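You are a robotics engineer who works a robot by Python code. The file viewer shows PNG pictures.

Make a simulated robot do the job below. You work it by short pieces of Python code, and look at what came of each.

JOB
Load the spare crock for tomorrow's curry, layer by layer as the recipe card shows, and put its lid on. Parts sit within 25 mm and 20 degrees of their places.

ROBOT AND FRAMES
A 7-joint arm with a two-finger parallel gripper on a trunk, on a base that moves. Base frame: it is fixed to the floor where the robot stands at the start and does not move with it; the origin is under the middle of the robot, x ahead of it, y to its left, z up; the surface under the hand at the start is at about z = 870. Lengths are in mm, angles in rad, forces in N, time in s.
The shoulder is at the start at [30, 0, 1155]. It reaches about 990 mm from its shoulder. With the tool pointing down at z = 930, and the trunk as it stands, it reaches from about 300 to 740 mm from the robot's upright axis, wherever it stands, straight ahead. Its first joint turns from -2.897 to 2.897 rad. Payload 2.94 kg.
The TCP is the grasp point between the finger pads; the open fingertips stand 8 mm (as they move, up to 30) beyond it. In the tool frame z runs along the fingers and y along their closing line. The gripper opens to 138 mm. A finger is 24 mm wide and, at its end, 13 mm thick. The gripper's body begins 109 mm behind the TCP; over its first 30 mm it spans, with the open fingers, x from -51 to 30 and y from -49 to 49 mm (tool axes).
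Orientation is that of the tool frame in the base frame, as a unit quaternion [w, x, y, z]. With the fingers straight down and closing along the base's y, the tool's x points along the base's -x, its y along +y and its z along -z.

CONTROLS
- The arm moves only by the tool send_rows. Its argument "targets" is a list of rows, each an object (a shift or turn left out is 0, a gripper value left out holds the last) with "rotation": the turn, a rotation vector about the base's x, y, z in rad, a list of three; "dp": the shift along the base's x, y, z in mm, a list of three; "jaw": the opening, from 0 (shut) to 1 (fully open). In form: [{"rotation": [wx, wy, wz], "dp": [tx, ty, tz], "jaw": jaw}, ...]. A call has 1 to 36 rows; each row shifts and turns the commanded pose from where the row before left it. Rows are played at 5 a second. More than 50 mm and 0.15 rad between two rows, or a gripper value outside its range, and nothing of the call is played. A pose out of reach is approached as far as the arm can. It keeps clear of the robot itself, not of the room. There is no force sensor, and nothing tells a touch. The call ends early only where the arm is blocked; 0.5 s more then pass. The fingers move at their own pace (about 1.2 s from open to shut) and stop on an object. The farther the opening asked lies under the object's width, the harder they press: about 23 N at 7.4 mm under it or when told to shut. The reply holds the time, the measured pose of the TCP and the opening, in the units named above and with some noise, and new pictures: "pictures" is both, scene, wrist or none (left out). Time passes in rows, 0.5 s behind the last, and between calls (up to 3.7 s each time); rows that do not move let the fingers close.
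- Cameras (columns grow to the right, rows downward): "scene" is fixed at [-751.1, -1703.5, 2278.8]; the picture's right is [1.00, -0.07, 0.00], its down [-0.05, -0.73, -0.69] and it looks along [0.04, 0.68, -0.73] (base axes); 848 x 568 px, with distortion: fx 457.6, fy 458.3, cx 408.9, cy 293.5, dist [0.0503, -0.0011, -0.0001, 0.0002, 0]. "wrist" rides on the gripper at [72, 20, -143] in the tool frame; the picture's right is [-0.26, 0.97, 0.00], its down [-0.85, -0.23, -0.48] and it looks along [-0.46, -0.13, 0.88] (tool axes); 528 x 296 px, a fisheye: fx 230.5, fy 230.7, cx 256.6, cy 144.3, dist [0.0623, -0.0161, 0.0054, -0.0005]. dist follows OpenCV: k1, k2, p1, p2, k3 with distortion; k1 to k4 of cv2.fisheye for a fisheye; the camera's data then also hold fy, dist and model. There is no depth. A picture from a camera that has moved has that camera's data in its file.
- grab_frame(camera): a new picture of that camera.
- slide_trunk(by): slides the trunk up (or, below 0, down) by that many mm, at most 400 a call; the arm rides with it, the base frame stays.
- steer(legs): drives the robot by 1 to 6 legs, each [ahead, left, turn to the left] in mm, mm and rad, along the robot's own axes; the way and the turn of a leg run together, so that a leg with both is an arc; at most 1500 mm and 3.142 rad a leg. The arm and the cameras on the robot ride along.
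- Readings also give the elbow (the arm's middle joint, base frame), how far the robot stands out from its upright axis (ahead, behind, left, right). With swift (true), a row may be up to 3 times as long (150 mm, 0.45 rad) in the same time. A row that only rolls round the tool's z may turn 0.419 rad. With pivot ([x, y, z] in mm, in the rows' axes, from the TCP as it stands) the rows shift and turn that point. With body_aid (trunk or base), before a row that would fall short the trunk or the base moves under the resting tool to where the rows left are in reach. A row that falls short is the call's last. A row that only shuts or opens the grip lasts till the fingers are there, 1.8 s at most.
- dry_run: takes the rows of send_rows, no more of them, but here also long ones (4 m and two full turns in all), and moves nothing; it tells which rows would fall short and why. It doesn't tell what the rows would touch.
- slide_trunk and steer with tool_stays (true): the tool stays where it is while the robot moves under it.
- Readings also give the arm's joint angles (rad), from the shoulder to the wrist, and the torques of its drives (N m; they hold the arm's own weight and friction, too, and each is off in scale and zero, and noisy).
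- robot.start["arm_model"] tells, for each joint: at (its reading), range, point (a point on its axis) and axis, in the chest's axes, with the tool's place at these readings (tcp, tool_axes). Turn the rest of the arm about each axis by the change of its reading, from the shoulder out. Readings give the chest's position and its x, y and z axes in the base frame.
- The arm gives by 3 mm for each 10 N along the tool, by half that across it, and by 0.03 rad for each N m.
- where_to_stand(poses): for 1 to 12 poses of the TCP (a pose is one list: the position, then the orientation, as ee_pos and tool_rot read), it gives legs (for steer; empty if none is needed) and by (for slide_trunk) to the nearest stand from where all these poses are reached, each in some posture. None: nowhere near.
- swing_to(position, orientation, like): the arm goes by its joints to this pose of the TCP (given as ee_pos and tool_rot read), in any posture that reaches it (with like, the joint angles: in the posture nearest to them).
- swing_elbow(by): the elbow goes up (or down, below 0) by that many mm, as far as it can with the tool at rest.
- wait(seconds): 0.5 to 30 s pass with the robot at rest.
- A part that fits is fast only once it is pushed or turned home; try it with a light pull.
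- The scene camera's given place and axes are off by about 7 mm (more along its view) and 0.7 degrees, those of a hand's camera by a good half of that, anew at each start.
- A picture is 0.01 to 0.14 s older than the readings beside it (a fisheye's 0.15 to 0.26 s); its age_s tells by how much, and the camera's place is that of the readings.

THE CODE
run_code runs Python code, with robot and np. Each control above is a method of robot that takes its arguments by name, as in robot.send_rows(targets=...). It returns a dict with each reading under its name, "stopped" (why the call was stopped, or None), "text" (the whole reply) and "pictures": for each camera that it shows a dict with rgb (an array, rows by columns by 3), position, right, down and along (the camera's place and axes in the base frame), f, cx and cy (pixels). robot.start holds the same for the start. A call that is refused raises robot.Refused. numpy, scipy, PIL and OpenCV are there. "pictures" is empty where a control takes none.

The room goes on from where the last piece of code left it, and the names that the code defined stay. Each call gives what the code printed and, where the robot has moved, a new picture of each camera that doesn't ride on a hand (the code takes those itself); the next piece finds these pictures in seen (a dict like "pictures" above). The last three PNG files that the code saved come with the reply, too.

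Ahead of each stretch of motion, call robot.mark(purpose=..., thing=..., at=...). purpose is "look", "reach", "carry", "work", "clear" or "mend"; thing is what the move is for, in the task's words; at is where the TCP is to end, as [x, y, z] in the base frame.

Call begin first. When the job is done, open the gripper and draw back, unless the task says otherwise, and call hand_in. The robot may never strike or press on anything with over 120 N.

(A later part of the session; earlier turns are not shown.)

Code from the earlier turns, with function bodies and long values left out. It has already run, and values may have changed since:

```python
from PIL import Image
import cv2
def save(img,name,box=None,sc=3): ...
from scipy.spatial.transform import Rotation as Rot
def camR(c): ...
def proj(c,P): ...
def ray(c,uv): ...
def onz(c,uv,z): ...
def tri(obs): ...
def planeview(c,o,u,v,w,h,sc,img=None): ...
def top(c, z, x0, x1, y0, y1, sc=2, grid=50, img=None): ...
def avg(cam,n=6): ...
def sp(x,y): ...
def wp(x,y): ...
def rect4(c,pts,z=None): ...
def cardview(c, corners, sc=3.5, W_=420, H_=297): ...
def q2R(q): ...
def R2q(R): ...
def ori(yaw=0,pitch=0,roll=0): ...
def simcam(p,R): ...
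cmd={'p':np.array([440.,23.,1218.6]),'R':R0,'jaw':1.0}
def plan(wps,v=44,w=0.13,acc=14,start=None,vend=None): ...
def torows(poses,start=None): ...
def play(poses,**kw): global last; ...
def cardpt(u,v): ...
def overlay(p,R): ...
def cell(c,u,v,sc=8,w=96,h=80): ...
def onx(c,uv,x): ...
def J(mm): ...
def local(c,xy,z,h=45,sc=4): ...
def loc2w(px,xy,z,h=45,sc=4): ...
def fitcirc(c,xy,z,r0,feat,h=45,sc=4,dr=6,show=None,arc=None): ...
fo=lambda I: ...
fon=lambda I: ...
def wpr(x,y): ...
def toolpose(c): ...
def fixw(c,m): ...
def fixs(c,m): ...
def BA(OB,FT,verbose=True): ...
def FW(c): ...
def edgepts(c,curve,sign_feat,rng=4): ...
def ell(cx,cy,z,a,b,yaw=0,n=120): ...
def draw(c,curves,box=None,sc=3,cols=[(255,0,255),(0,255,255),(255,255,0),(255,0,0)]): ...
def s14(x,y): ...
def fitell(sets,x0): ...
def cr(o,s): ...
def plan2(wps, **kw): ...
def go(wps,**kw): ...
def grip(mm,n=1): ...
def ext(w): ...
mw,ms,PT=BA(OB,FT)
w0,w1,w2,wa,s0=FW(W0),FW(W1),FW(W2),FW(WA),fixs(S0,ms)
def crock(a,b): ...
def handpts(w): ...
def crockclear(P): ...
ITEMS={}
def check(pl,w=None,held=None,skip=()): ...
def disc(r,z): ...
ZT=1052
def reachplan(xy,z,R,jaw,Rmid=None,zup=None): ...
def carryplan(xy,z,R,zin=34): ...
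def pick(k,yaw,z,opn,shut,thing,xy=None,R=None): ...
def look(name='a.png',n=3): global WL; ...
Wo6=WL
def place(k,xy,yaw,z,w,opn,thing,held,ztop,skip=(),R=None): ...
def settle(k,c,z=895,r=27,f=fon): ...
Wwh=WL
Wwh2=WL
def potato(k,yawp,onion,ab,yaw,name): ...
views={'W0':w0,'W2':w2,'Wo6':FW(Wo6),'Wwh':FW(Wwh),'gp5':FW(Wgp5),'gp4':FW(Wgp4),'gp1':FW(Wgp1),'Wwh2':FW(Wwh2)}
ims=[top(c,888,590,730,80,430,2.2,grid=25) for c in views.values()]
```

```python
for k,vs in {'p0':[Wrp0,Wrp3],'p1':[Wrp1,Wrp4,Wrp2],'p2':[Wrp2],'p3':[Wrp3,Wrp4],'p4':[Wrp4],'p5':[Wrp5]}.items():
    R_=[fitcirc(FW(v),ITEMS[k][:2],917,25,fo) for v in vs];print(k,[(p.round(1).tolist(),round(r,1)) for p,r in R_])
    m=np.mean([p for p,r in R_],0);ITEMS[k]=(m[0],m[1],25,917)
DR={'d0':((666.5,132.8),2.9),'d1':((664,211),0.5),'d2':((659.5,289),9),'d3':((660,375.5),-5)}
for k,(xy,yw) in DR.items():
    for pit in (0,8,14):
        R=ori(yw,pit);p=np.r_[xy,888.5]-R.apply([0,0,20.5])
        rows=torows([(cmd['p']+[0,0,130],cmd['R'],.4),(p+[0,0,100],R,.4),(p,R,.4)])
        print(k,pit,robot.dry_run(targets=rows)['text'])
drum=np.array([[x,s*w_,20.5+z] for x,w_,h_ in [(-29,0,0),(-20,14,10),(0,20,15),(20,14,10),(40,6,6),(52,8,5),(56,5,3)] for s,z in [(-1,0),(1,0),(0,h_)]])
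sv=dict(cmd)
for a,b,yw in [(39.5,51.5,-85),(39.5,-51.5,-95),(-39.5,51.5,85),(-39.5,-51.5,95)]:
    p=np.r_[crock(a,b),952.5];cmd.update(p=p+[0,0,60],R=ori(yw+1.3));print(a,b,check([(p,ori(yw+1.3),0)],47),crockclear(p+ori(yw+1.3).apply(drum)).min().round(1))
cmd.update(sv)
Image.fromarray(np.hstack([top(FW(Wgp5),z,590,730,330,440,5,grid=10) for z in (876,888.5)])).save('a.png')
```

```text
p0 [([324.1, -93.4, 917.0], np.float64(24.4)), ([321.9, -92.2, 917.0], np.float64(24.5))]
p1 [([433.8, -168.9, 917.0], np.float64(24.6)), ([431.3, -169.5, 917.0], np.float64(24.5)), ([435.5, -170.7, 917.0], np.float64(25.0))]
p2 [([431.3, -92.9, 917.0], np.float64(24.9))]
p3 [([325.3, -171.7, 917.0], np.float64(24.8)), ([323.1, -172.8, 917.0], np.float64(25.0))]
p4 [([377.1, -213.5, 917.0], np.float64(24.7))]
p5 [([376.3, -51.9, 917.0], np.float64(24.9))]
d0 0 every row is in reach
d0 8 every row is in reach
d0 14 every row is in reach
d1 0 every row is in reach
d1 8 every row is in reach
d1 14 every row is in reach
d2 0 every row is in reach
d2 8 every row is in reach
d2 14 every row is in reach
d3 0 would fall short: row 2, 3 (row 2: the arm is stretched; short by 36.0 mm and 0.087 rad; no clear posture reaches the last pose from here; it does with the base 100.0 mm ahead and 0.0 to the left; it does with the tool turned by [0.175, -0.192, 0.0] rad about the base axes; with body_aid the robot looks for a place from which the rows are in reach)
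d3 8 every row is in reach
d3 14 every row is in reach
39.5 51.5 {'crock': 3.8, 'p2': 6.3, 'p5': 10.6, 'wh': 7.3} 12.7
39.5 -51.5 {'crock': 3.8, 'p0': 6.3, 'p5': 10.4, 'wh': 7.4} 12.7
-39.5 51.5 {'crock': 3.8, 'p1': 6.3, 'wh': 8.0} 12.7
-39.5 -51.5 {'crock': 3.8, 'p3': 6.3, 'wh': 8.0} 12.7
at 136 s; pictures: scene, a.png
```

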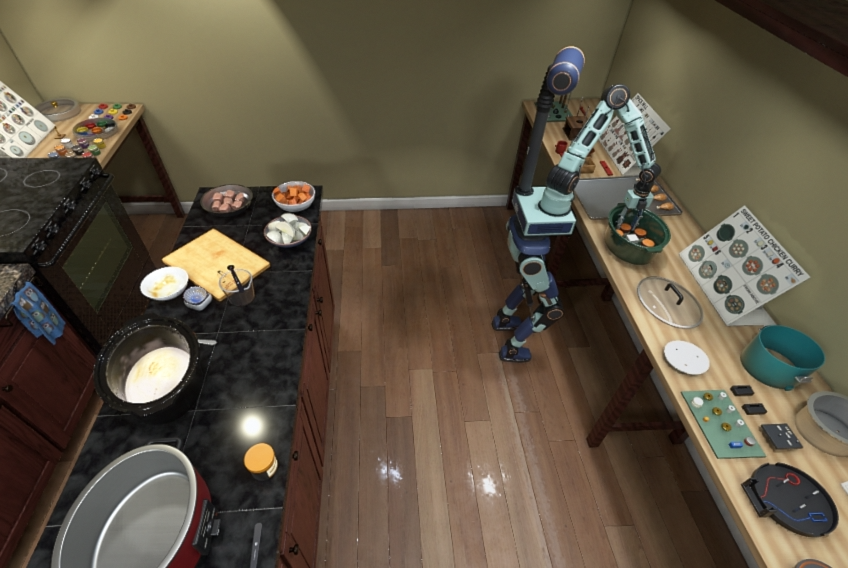

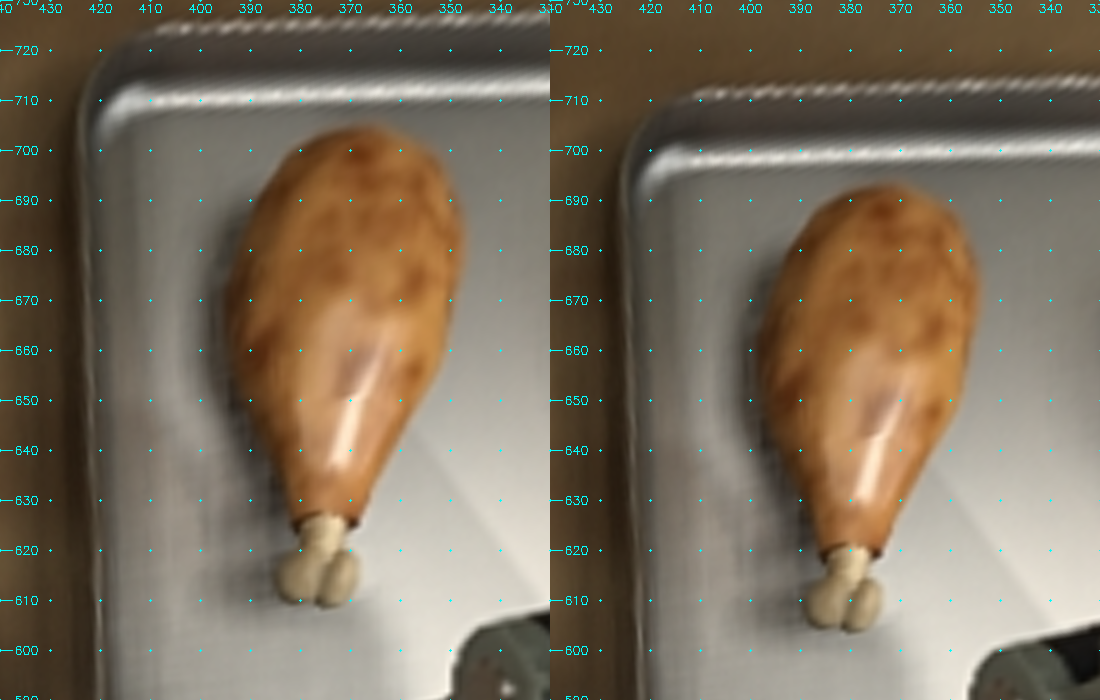

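```python
ITEMS['p0']=(323.6,-93.2,25,917);ITEMS['p1']=(433.2,-169.3,25,917);ITEMS['p3']=(324.8,-172,25,917)
def hoverplan(p1,R,jaw,zup=36):
    p=cmd['p'];p1=np.array(p1,float);u=(p1[:2]-p[:2]);Lh=np.linalg.norm(u);u/=Lh
    f=lambda t:Rot.from_rotvec((R*cmd['R'].inv()).as_rotvec()*t)*cmd['R']
    m=p1[:2]-u*min(110,Lh*.3)
    return plan2([dict(p=[p[0],p[1],p[2]+zup],r=12,v=25),dict(p=[p[0],p[1],ZT-8],r=25,R=f(.04)),dict(p=[m[0],m[1],ZT-8],r=70,jaw=J(jaw),jat=.3,R=f(.85)),dict(p=p1,R=R)])
def run(pl,purpose,thing,at,w=None,held=None,skip=(),tol=1.0):
    c=check(pl,w,held,skip);print(purpose,len(pl),c);assert min(c.values())>tol
    d=robot.dry_run(targets=torows(pl[:36]))['text'];assert 'every row' in d,d
    robot.mark(purpose=purpose,thing=thing,at=[float(x) for x in at]);return play(pl)
xy,yw=DR['d0']
run(hoverplan([xy[0],xy[1],950],ori(yw),52),'reach','chicken drumstick',[xy[0],xy[1],909])
c=look('a.png');Wh0=WL
Image.fromarray(np.hstack([top(c,888.5,590,720,90,250,6,grid=10)])).save('b.png')
```

```text
reach 18 {'crock': 16.4, 'o6': 11.5, 'p0': 8.1, 'p2': 10.4, 'p5': 3.4}
t 140.6 pos [665.4, 131.6, 948.8] err [-1.1 -1.2 -1.2] rot err [ 0.2  0.2 -0. ] grip 52.0 q [-0.468, 1.031, -0.567, 1.023, 0.518, 1.218, -0.096] chest [-1.3, -0.8, 1155.2]
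at 141 s; pictures: scene, a.png, b.png
```

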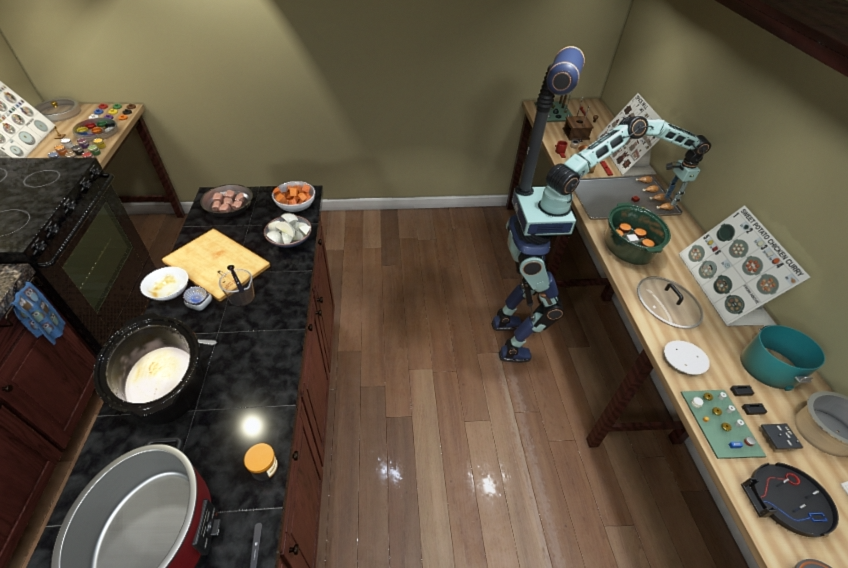

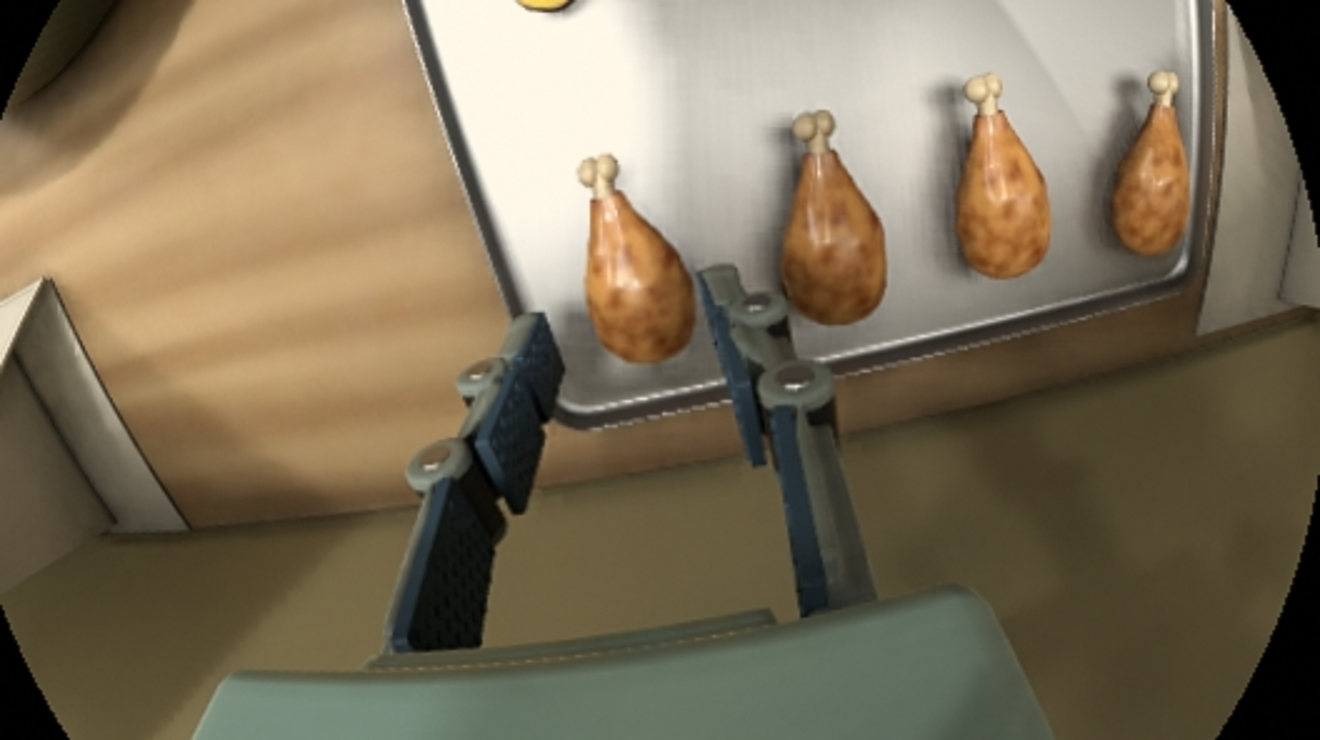

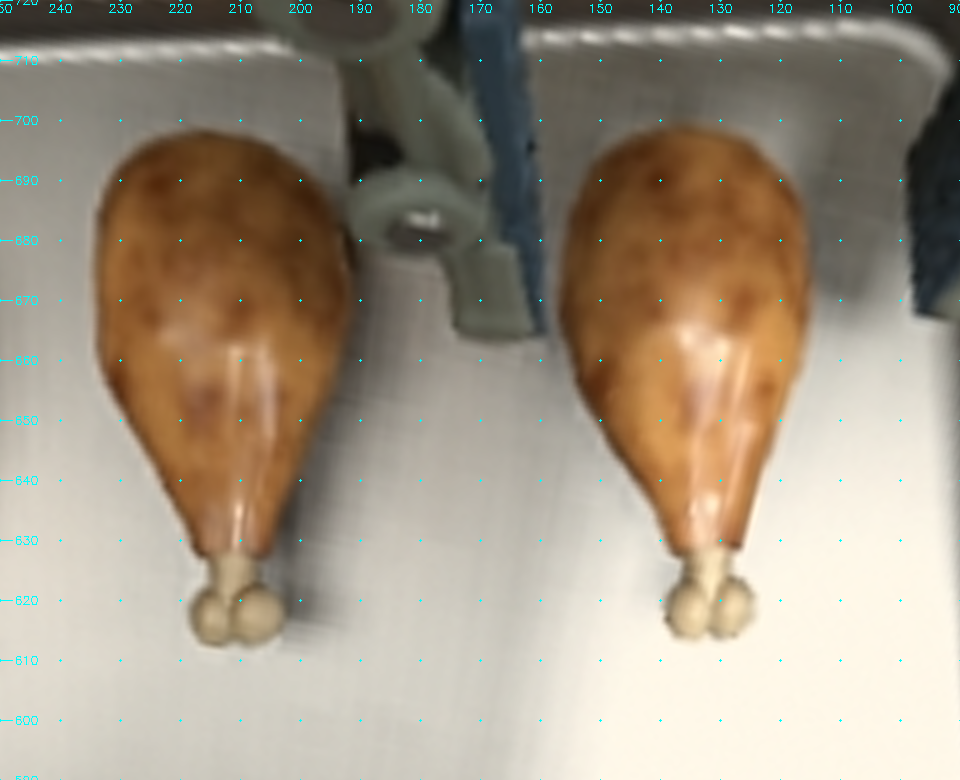

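```python
Image.fromarray(top(FW(Wh0),888.5,590,720,250,420,6,grid=10)).save('b.png')
go([dict(p=[671.5,135.8,910],R=ori(4),v=20)])
grip(33);zp=last['ee_pos'][2]
c=look('a.png');Wg0=WL
def inhand(c,z=20.5,sc=6,h=70):
    p,R=toolpose(WL);return planeview(c,p+R.apply([h,-h*.7,z]),R.apply([0,1,0]),R.apply([-1,0,0]),h*1.4,h*1.6,sc)
def ih(c,z=20.5):
    im=inhand(c,z).copy()
    for x in range(-40,70,10):
        for y in range(-40,50,10): cv2.circle(im,(int((y+49)*6),int((70-x)*6)),3 if x==0 and y==0 else 1,(0,255,255),-1)
    return im
Image.fromarray(ih(c)).save('c.png')
```

```text
t 141.8 pos [670.0, 136.2, 908.3] err [-1.5  0.4 -1.7] rot err [0.2 0.4 0. ] grip 52.0 q [-0.468, 1.108, -0.576, 1.002, 0.56, 1.173, -0.124] chest [0.2, 1.0, 1156.0]
t 142.6 pos [669.9, 136.3, 908.6] err [-1.6  0.5 -1.4] rot err [0.2 0.2 0. ] grip 43.5 q [-0.468, 1.108, -0.576, 1.002, 0.562, 1.173, -0.124] chest [0.2, 1.0, 1156.0]
at 143 s; pictures: scene, b.png, a.png, c.png
```

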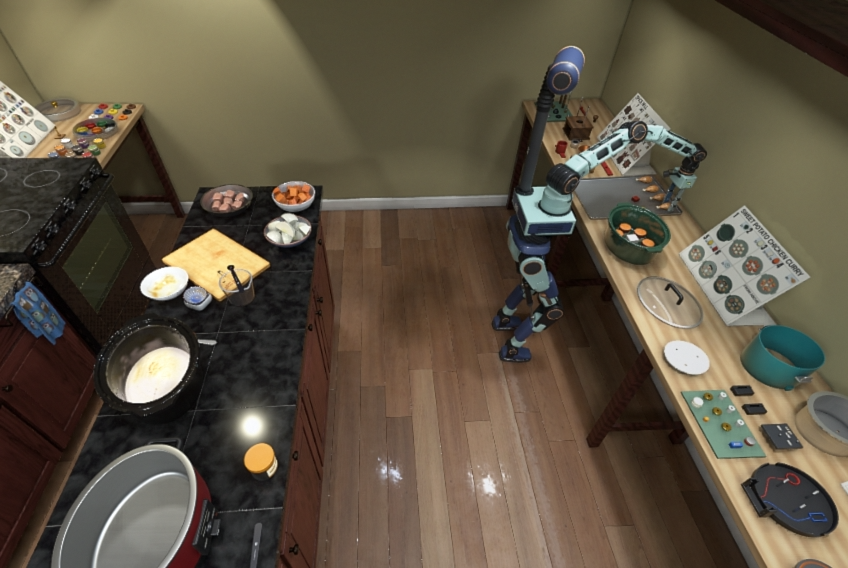

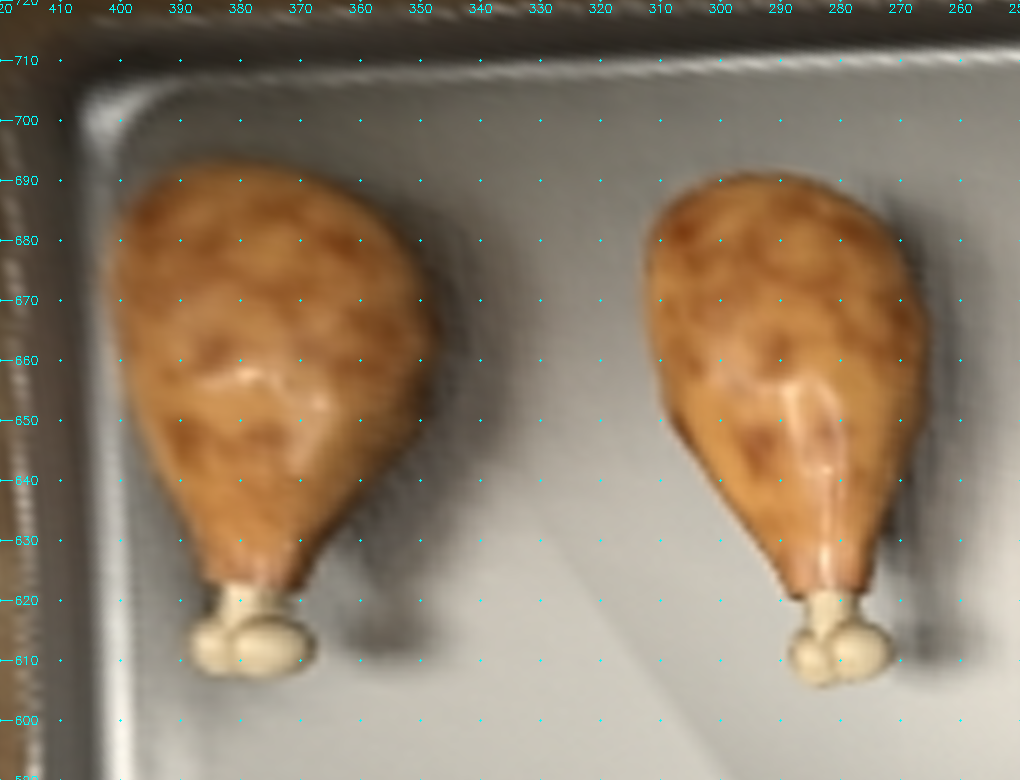

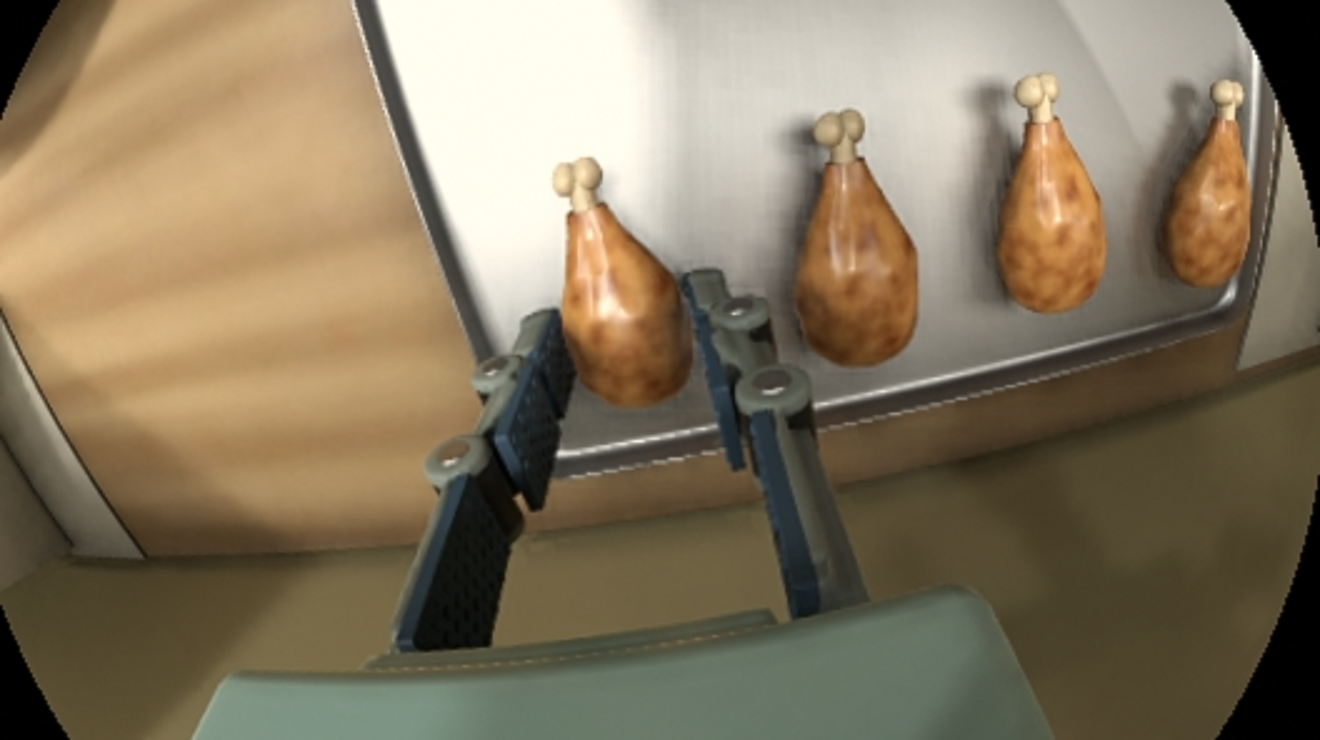

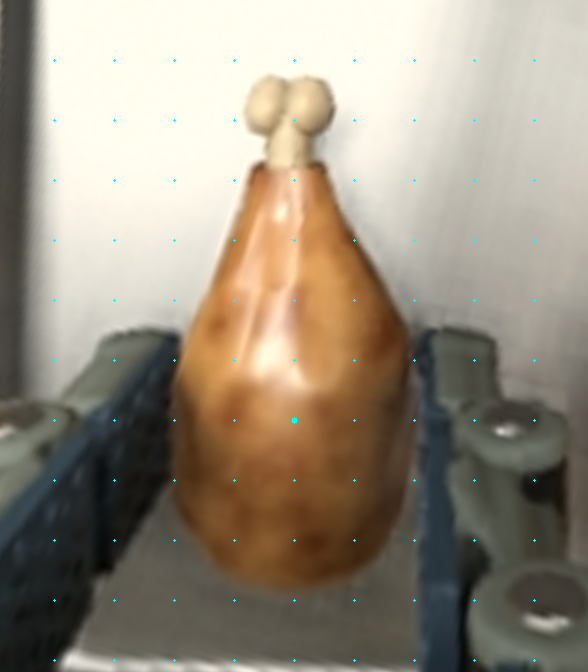

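```python
def carry2(p1,R,zin=55):
    p=cmd['p'];p1=np.array(p1,float);u=(p1[:2]-p[:2]);Lh=np.linalg.norm(u);u/=Lh
    f=lambda t:Rot.from_rotvec((R*cmd['R'].inv()).as_rotvec()*t)*cmd['R']
    m=p[:2]+u*min(120,Lh*.33)
    return plan2([dict(p=[p[0]-3,p[1],p[2]+45],r=22,v=30),dict(p=[m[0],m[1],ZT+3],r=60,R=f(.25)),dict(p=[p1[0],p1[1],ZT+3],r=28,R=R),dict(p=p1+[0,0,zin],R=R),dict(p=p1+[0,0,8],v=20),dict(p=p1,v=8)])
p1=np.r_[crock(36.5,51),zp+44.3]
run(carry2(p1,ori(-83.7)),'carry','chicken drumstick',p1,43.5,drum,skip=('p2','o5'))
c=look('a.png');Image.fromarray(ih(c)).save('c.png');print(last['joint torques'])
```

```text
carry 20 {'crock': 7.0, 'wh': 7.4}
t 147.0 pos [427.8, -90.9, 953.4] err [-0.7  2.   0.5] rot err [ 0.1 -0.1  0.3] grip 43.5 q [-0.597, 0.599, -1.004, 2.094, 0.7, 0.831, 0.621] chest [-0.5, -0.4, 1154.9]
[-0.32, -10.15, -3.45, -4.47, 0.05, -0.06, -0.01]
at 147 s; pictures: scene, a.png, c.png
```

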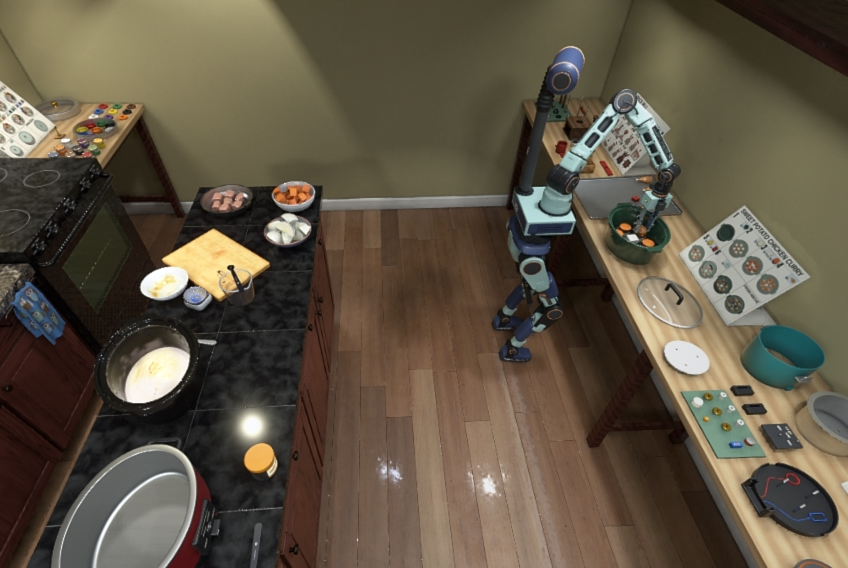

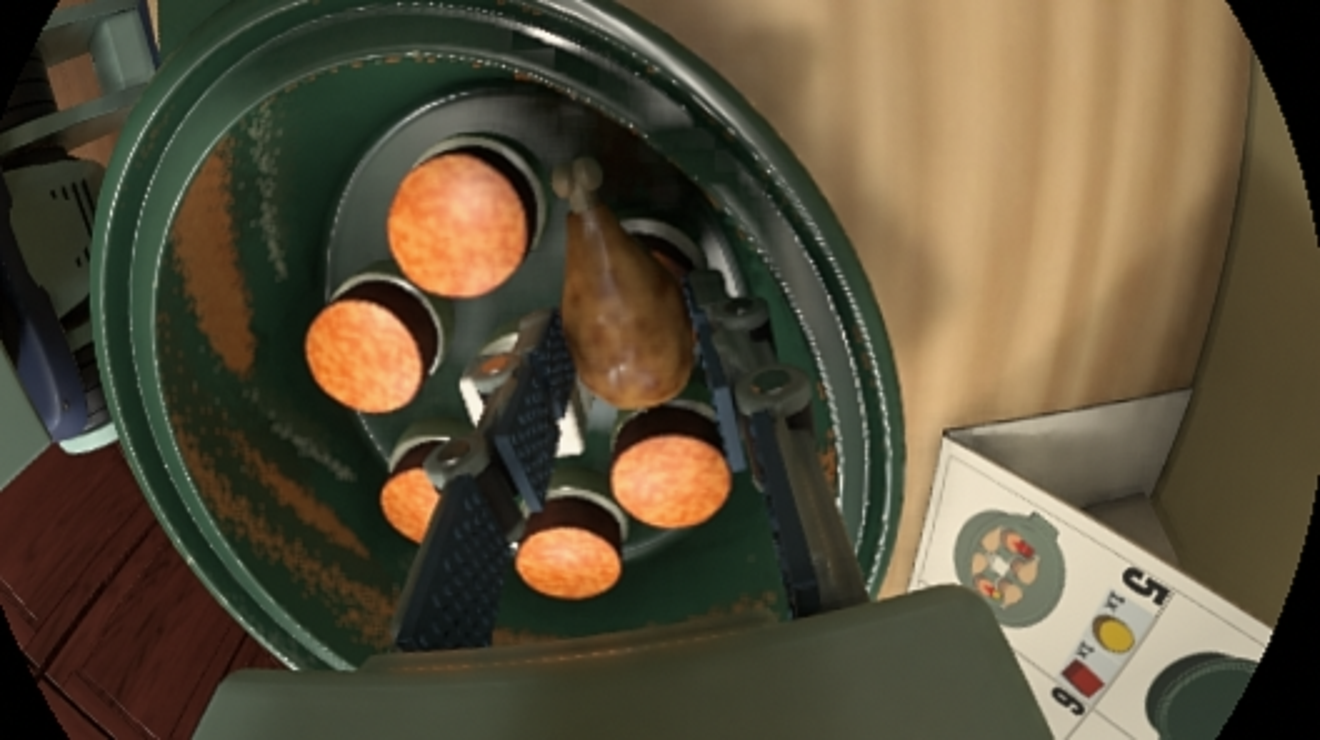

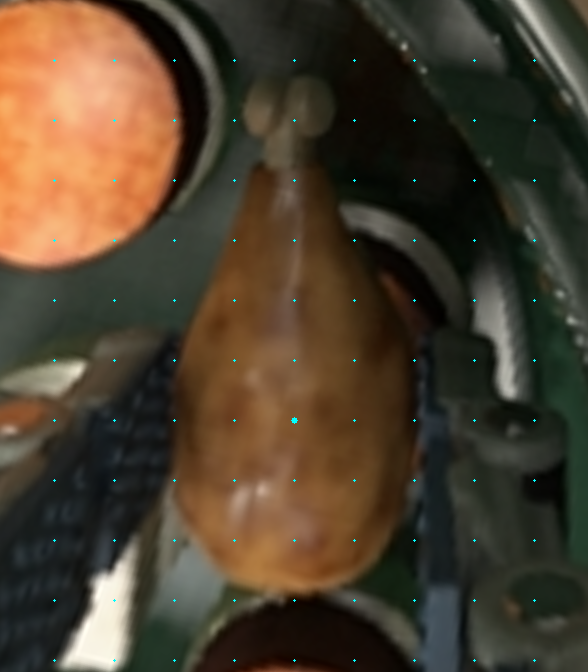

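```python
robot.mark(purpose='clear',thing='chicken drumstick',at=cmd['p'].tolist())
grip(50.5)
c=look('a.png');Image.fromarray(ih(c)).save('c.png');print(last['joint torques'])
```

```text
t 147.6 pos [428.3, -91.8, 950.7] err [-0.2  1.1 -2.2] rot err [0.  0.  0.2] grip 50.4 q [-0.593, 0.6, -1.0, 2.096, 0.703, 0.826, 0.62] chest [-0.1, -0.5, 1154.6]
[-0.91, -11.94, -4.51, -5.88, 0.02, 0.19, 0.0]
at 148 s; pictures: scene, a.png, c.png
```

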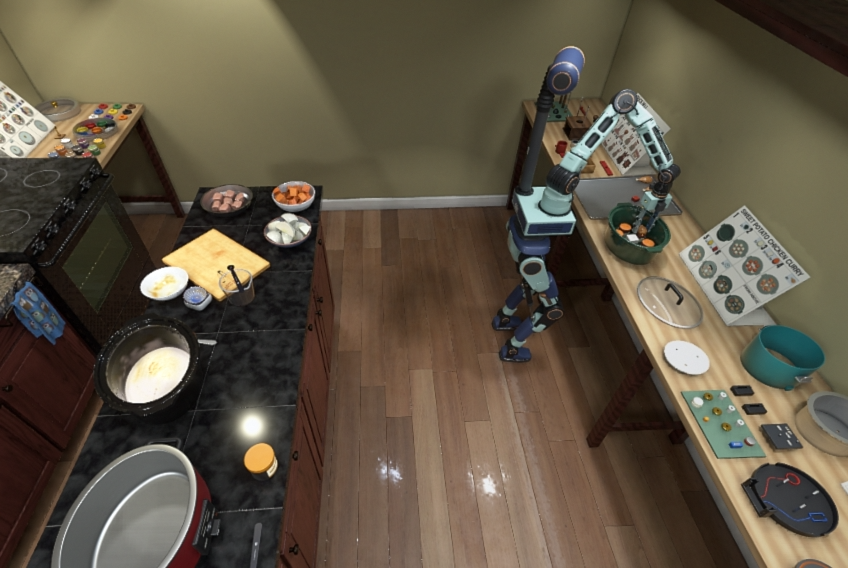

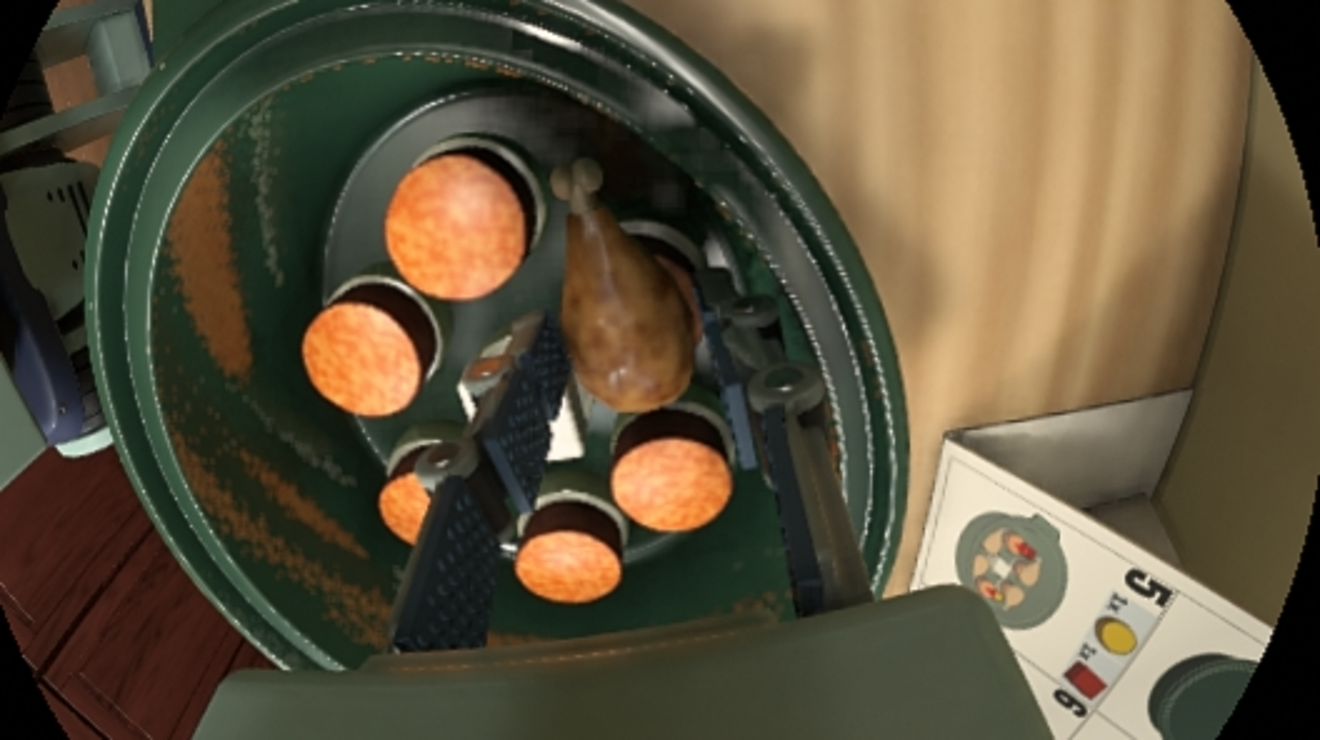

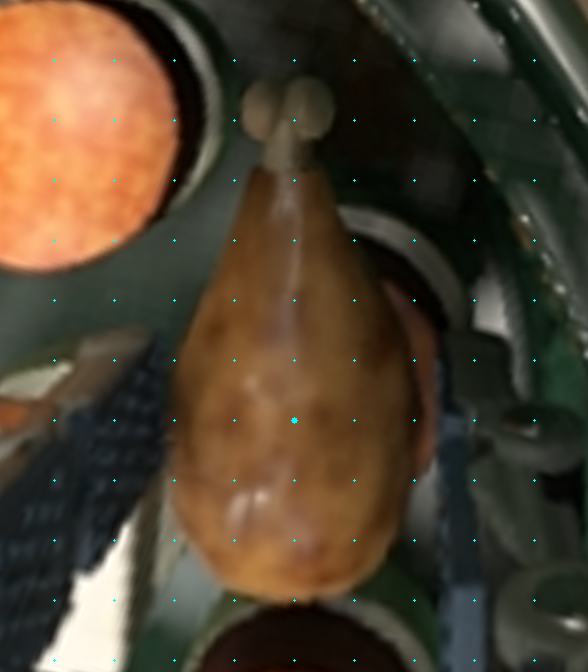

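```python
def adddrum(k,xy,yaw):
    u=ori(yaw).apply([1,0,0])[:2];xy=np.array(xy[:2])
    ITEMS[k]=(*xy,21.5,949);ITEMS[k+'n']=(*(xy+u*28),11,942);ITEMS[k+'b']=(*(xy+u*52),8,938)
adddrum('d0',[428,-91.2],-83.7)
def drumpick(k,xy,yw,pit=0,opn=54,z=910):
    R=ori(yw,pit);p=np.r_[xy,z-20.5]-R.apply([0,0,20.5]);pp=cmd['p'];u=(p[:2]-pp[:2]);Lh=np.linalg.norm(u);u/=Lh
    f=lambda t:Rot.from_rotvec((R*cmd['R'].inv()).as_rotvec()*t)*cmd['R']
    m=p[:2]-u*min(110,Lh*.3)
    pl=plan2([dict(p=pp+[0,0,36],r=12,v=25),dict(p=[pp[0],pp[1],ZT-4],r=25,R=f(.03)),dict(p=[m[0],m[1],ZT-8],r=70,jaw=J(opn),jat=.3,R=f(.85)),dict(p=p+[0,0,55],R=R,r=18),dict(p=p,v=18)])
    run(pl,'reach','chicken drumstick',p);grip(33);return last['ee_pos'][2]
zp=drumpick('d1',[671,212.8],2.4)
c=look('a.png');Wg1=WL;im1=ih(c)
assert 40<last['grip_width']<46
p1=np.r_[crock(37.5,-51),zp+45.5]
run(carry2(p1,ori(-93.7)),'carry','chicken drumstick',p1,43.5,drum,skip=('p0','o1'))
robot.mark(purpose='clear',thing='chicken drumstick',at=cmd['p'].tolist())
grip(50.5);adddrum('d1',last['ee_pos'],-93.7)
c=look('b.png');Image.fromarray(np.hstack([im1,ih(c)])).save('c.png')
```

```text
reach 20 {'crock': 4.0, 'p2': 9.7, 'wh': 10.7, 'd0': 3.5}
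t 152.1 pos [669.3, 213.4, 909.2] err [-1.7  0.6 -0.8] rot err [0.1 0.1 0.1] grip 54.3 q [-0.546, 1.175, -0.578, 0.848, 0.564, 1.243, 0.054] chest [-0.0, -0.5, 1154.8]
t 152.6 pos [669.4, 213.8, 909.4] err [-1.6  1.  -0.6] rot err [0.1 0.  0.1] grip 44.3 q [-0.546, 1.175, -0.578, 0.846, 0.562, 1.243, 0.054] chest [-0.0, -0.5, 1154.8]
carry 21 {'crock': 6.9, 'wh': 9.4}
t 157.1 pos [324.3, -92.3, 953.7] err [-2.2  1.9 -1.2] rot err [-0.1  0.1  0.2] grip 44.3 q [-0.714, 0.344, -1.115, 2.412, 0.525, 0.642, 0.82] chest [-0.2, 0.1, 1154.5]
t 157.7 pos [324.0, -92.3, 953.6] err [-2.5  1.9 -1.3] rot err [-0.2  0.   0.2] grip 50.6 q [-0.714, 0.34, -1.117, 2.414, 0.525, 0.639, 0.819] chest [-0.4, -0.1, 1154.4]
at 158 s; pictures: scene, a.png, b.png, c.png
```

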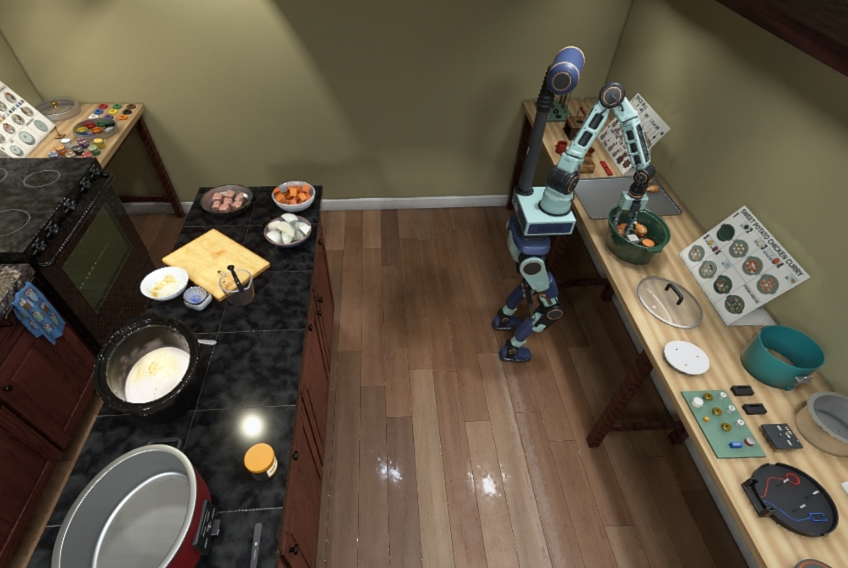

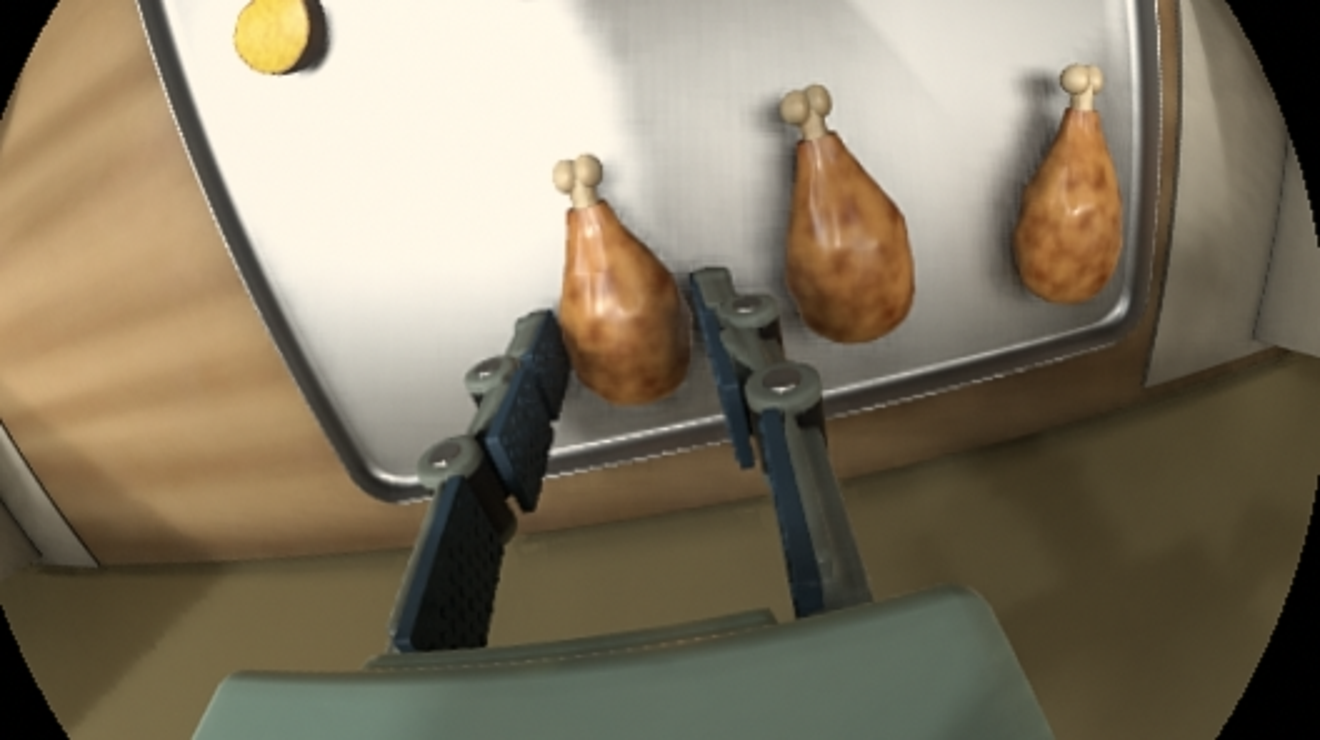

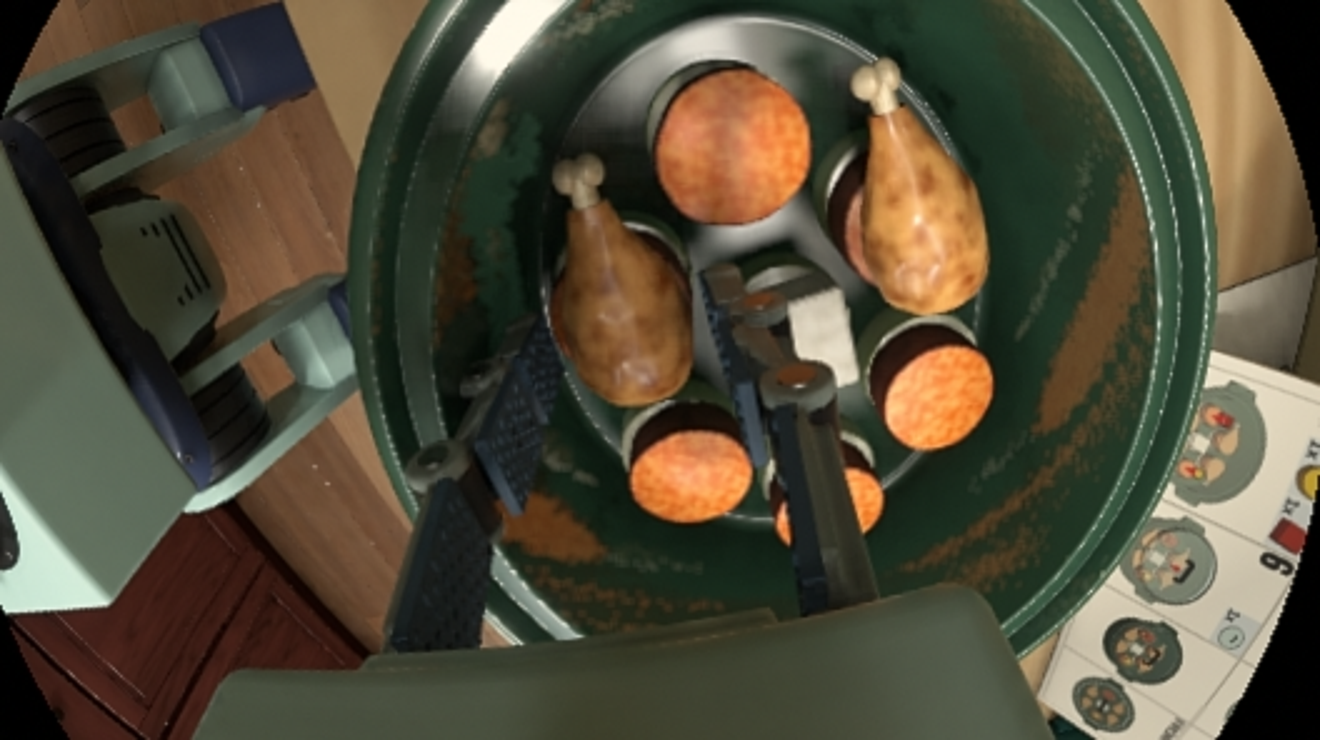

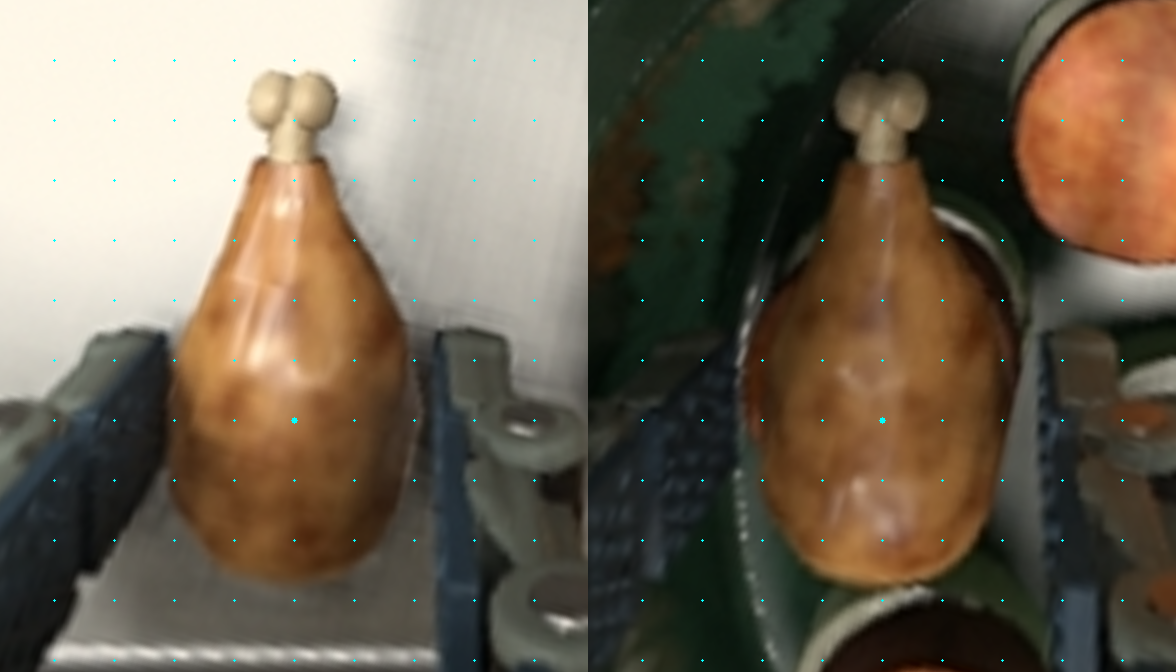

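```python
Image.fromarray(top(FW(Wg1),888.5,590,720,250,460,6,grid=10)).save('b.png')
for a,b,yw,pit in [(-38,51.5,86.3,0),(-39.5,-51,96.3,8),(-39.5,-51,93,8)]:
    R=ori(yw,pit);p=np.r_[crock(a,b),955]
    rows=torows([(cmd['p']+[0,0,100],cmd['R'],.4),(np.array([600,280,1040.]),ori(0,pit),.4),(p+[0,0,100],R,.4),(p,R,.4)])
    print(robot.dry_run(targets=rows)['text'])
```

```text
every row is in reach
every row is in reach
every row is in reach
at 158 s; pictures: scene, b.png
```

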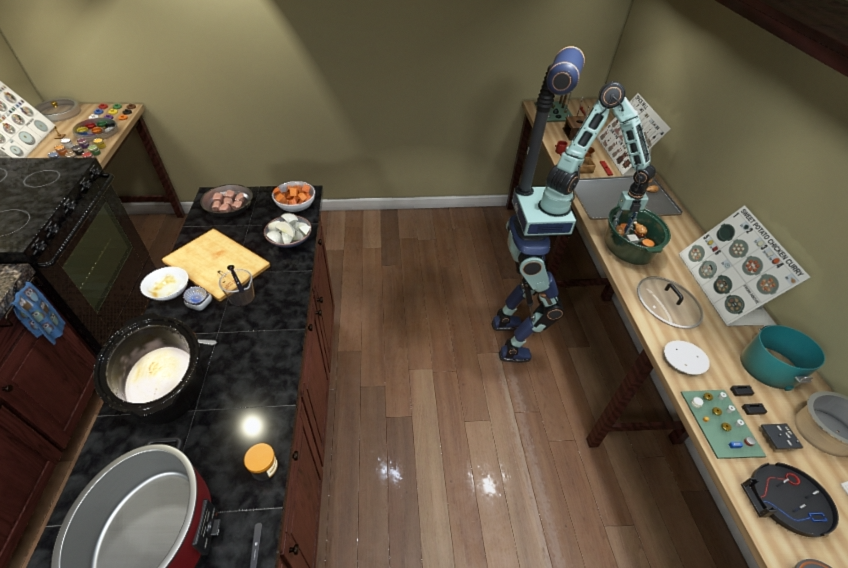

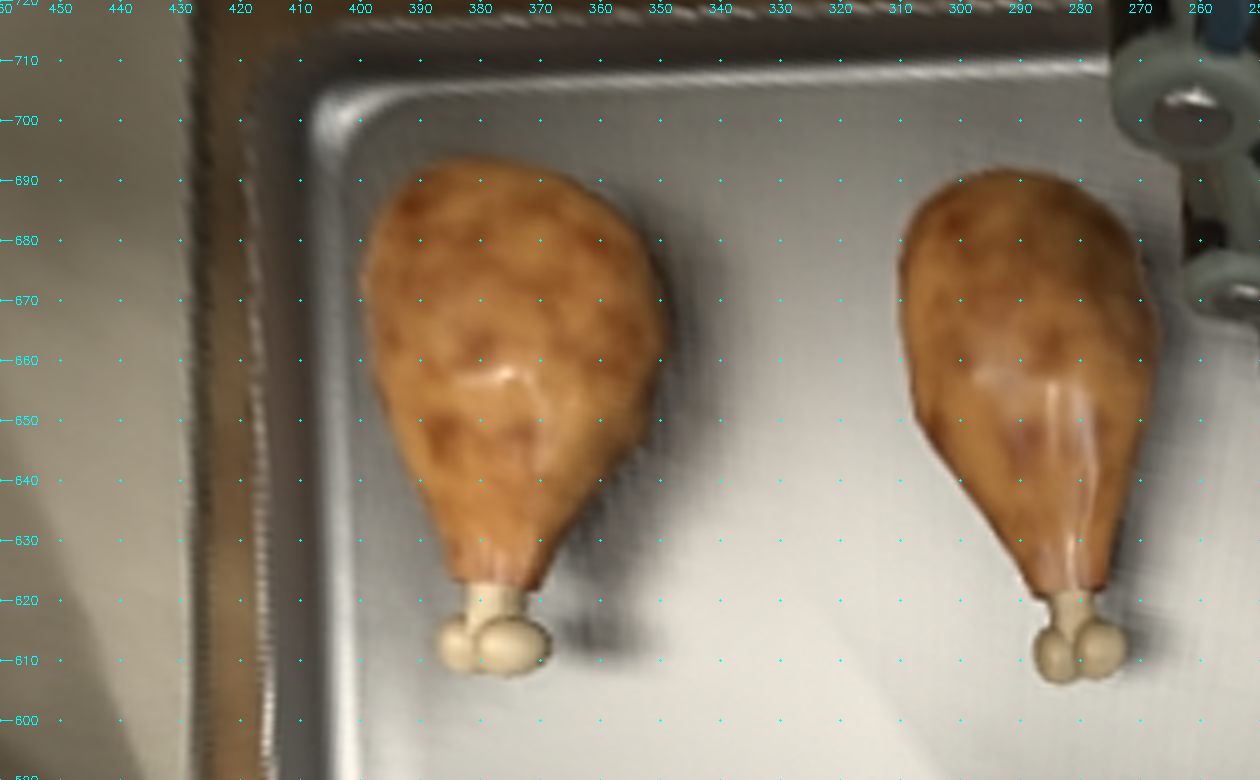

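```python
zp=drumpick('d2',[666,288],8.8,0)
robot.grab_frame(camera='wrist');c=look('a.png');Wg2=WL;im1=ih(c)
assert 40<last['grip_width']<46
p1=np.r_[crock(-37.5,51.3),zp+45.5]
run(carry2(p1,ori(86.3)),'carry','chicken drumstick',p1,43.5,drum,skip=('p1','o2'))
robot.mark(purpose='clear',thing='chicken drumstick',at=cmd['p'].tolist())
grip(50.5);adddrum('d2',last['ee_pos'],86.3)
c=look('b.png');Wr2=WL;Image.fromarray(np.hstack([im1,ih(c)])).save('c.png')
sv=dict(cmd)
for b,yw,pit in [(-51,96.3,8),(-51,99,8),(-50,99,8),(-50,99,10)]:
    R=ori(yw,pit);p=np.r_[crock(-39,b),934.5]-R.apply([0,0,20.5]);cmd.update(p=p+[0,0,90],R=R);print(b,yw,pit,check([(p+[0,0,z],R,0) for z in (60,40,20,10,0)],50.5))
cmd.update(sv)
```

```text
reach 21 {'crock': 3.9, 'p0': 11.9, 'd1': 1.2}
t 162.3 pos [667.1, 288.9, 907.1] err [ 1.1  0.9 -2.9] rot err [ 0.  -0.1  0.1] grip 53.4 q [-0.567, 1.276, -0.51, 0.599, 0.503, 1.337, 0.126] chest [-0.3, 0.0, 1154.6]
t 163.2 pos [667.1, 288.9, 907.2] err [ 1.1  0.9 -2.8] rot err [ 0.  -0.1  0.1] grip 43.4 q [-0.567, 1.276, -0.51, 0.597, 0.503, 1.337, 0.126] chest [-0.4, -0.1, 1154.6]
carry 20 {'crock': 6.4, 'wh': 7.7}
t 167.5 pos [427.9, -164.8, 952.5] err [-2.5  2.  -0.2] rot err [-0.2  0.   0.1] grip 43.4 q [0.003, 0.463, -0.464, 2.018, 0.298, 0.728, -2.159] chest [-0.6, 0.0, 1154.9]
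t 168.1 pos [428.0, -164.9, 951.6] err [-2.4  1.9 -1.1] rot err [-0.2  0.   0.1] grip 50.1 q [0.003, 0.463, -0.463, 2.019, 0.3, 0.724, -2.161] chest [-0.4, -0.1, 1154.7]
-51 96.3 8 {'crock': 1.5, 'p3': 7.5, 'wh': 11.9}
-51 99 8 {'crock': 1.9, 'p3': 7.5, 'wh': 11.8}
-50 99 8 {'crock': 2.8, 'p3': 7.5, 'wh': 11.8}
-50 99 10 {'crock': 2.4, 'p3': 7.1}
at 168 s; pictures: scene, a.png, b.png, c.png
```

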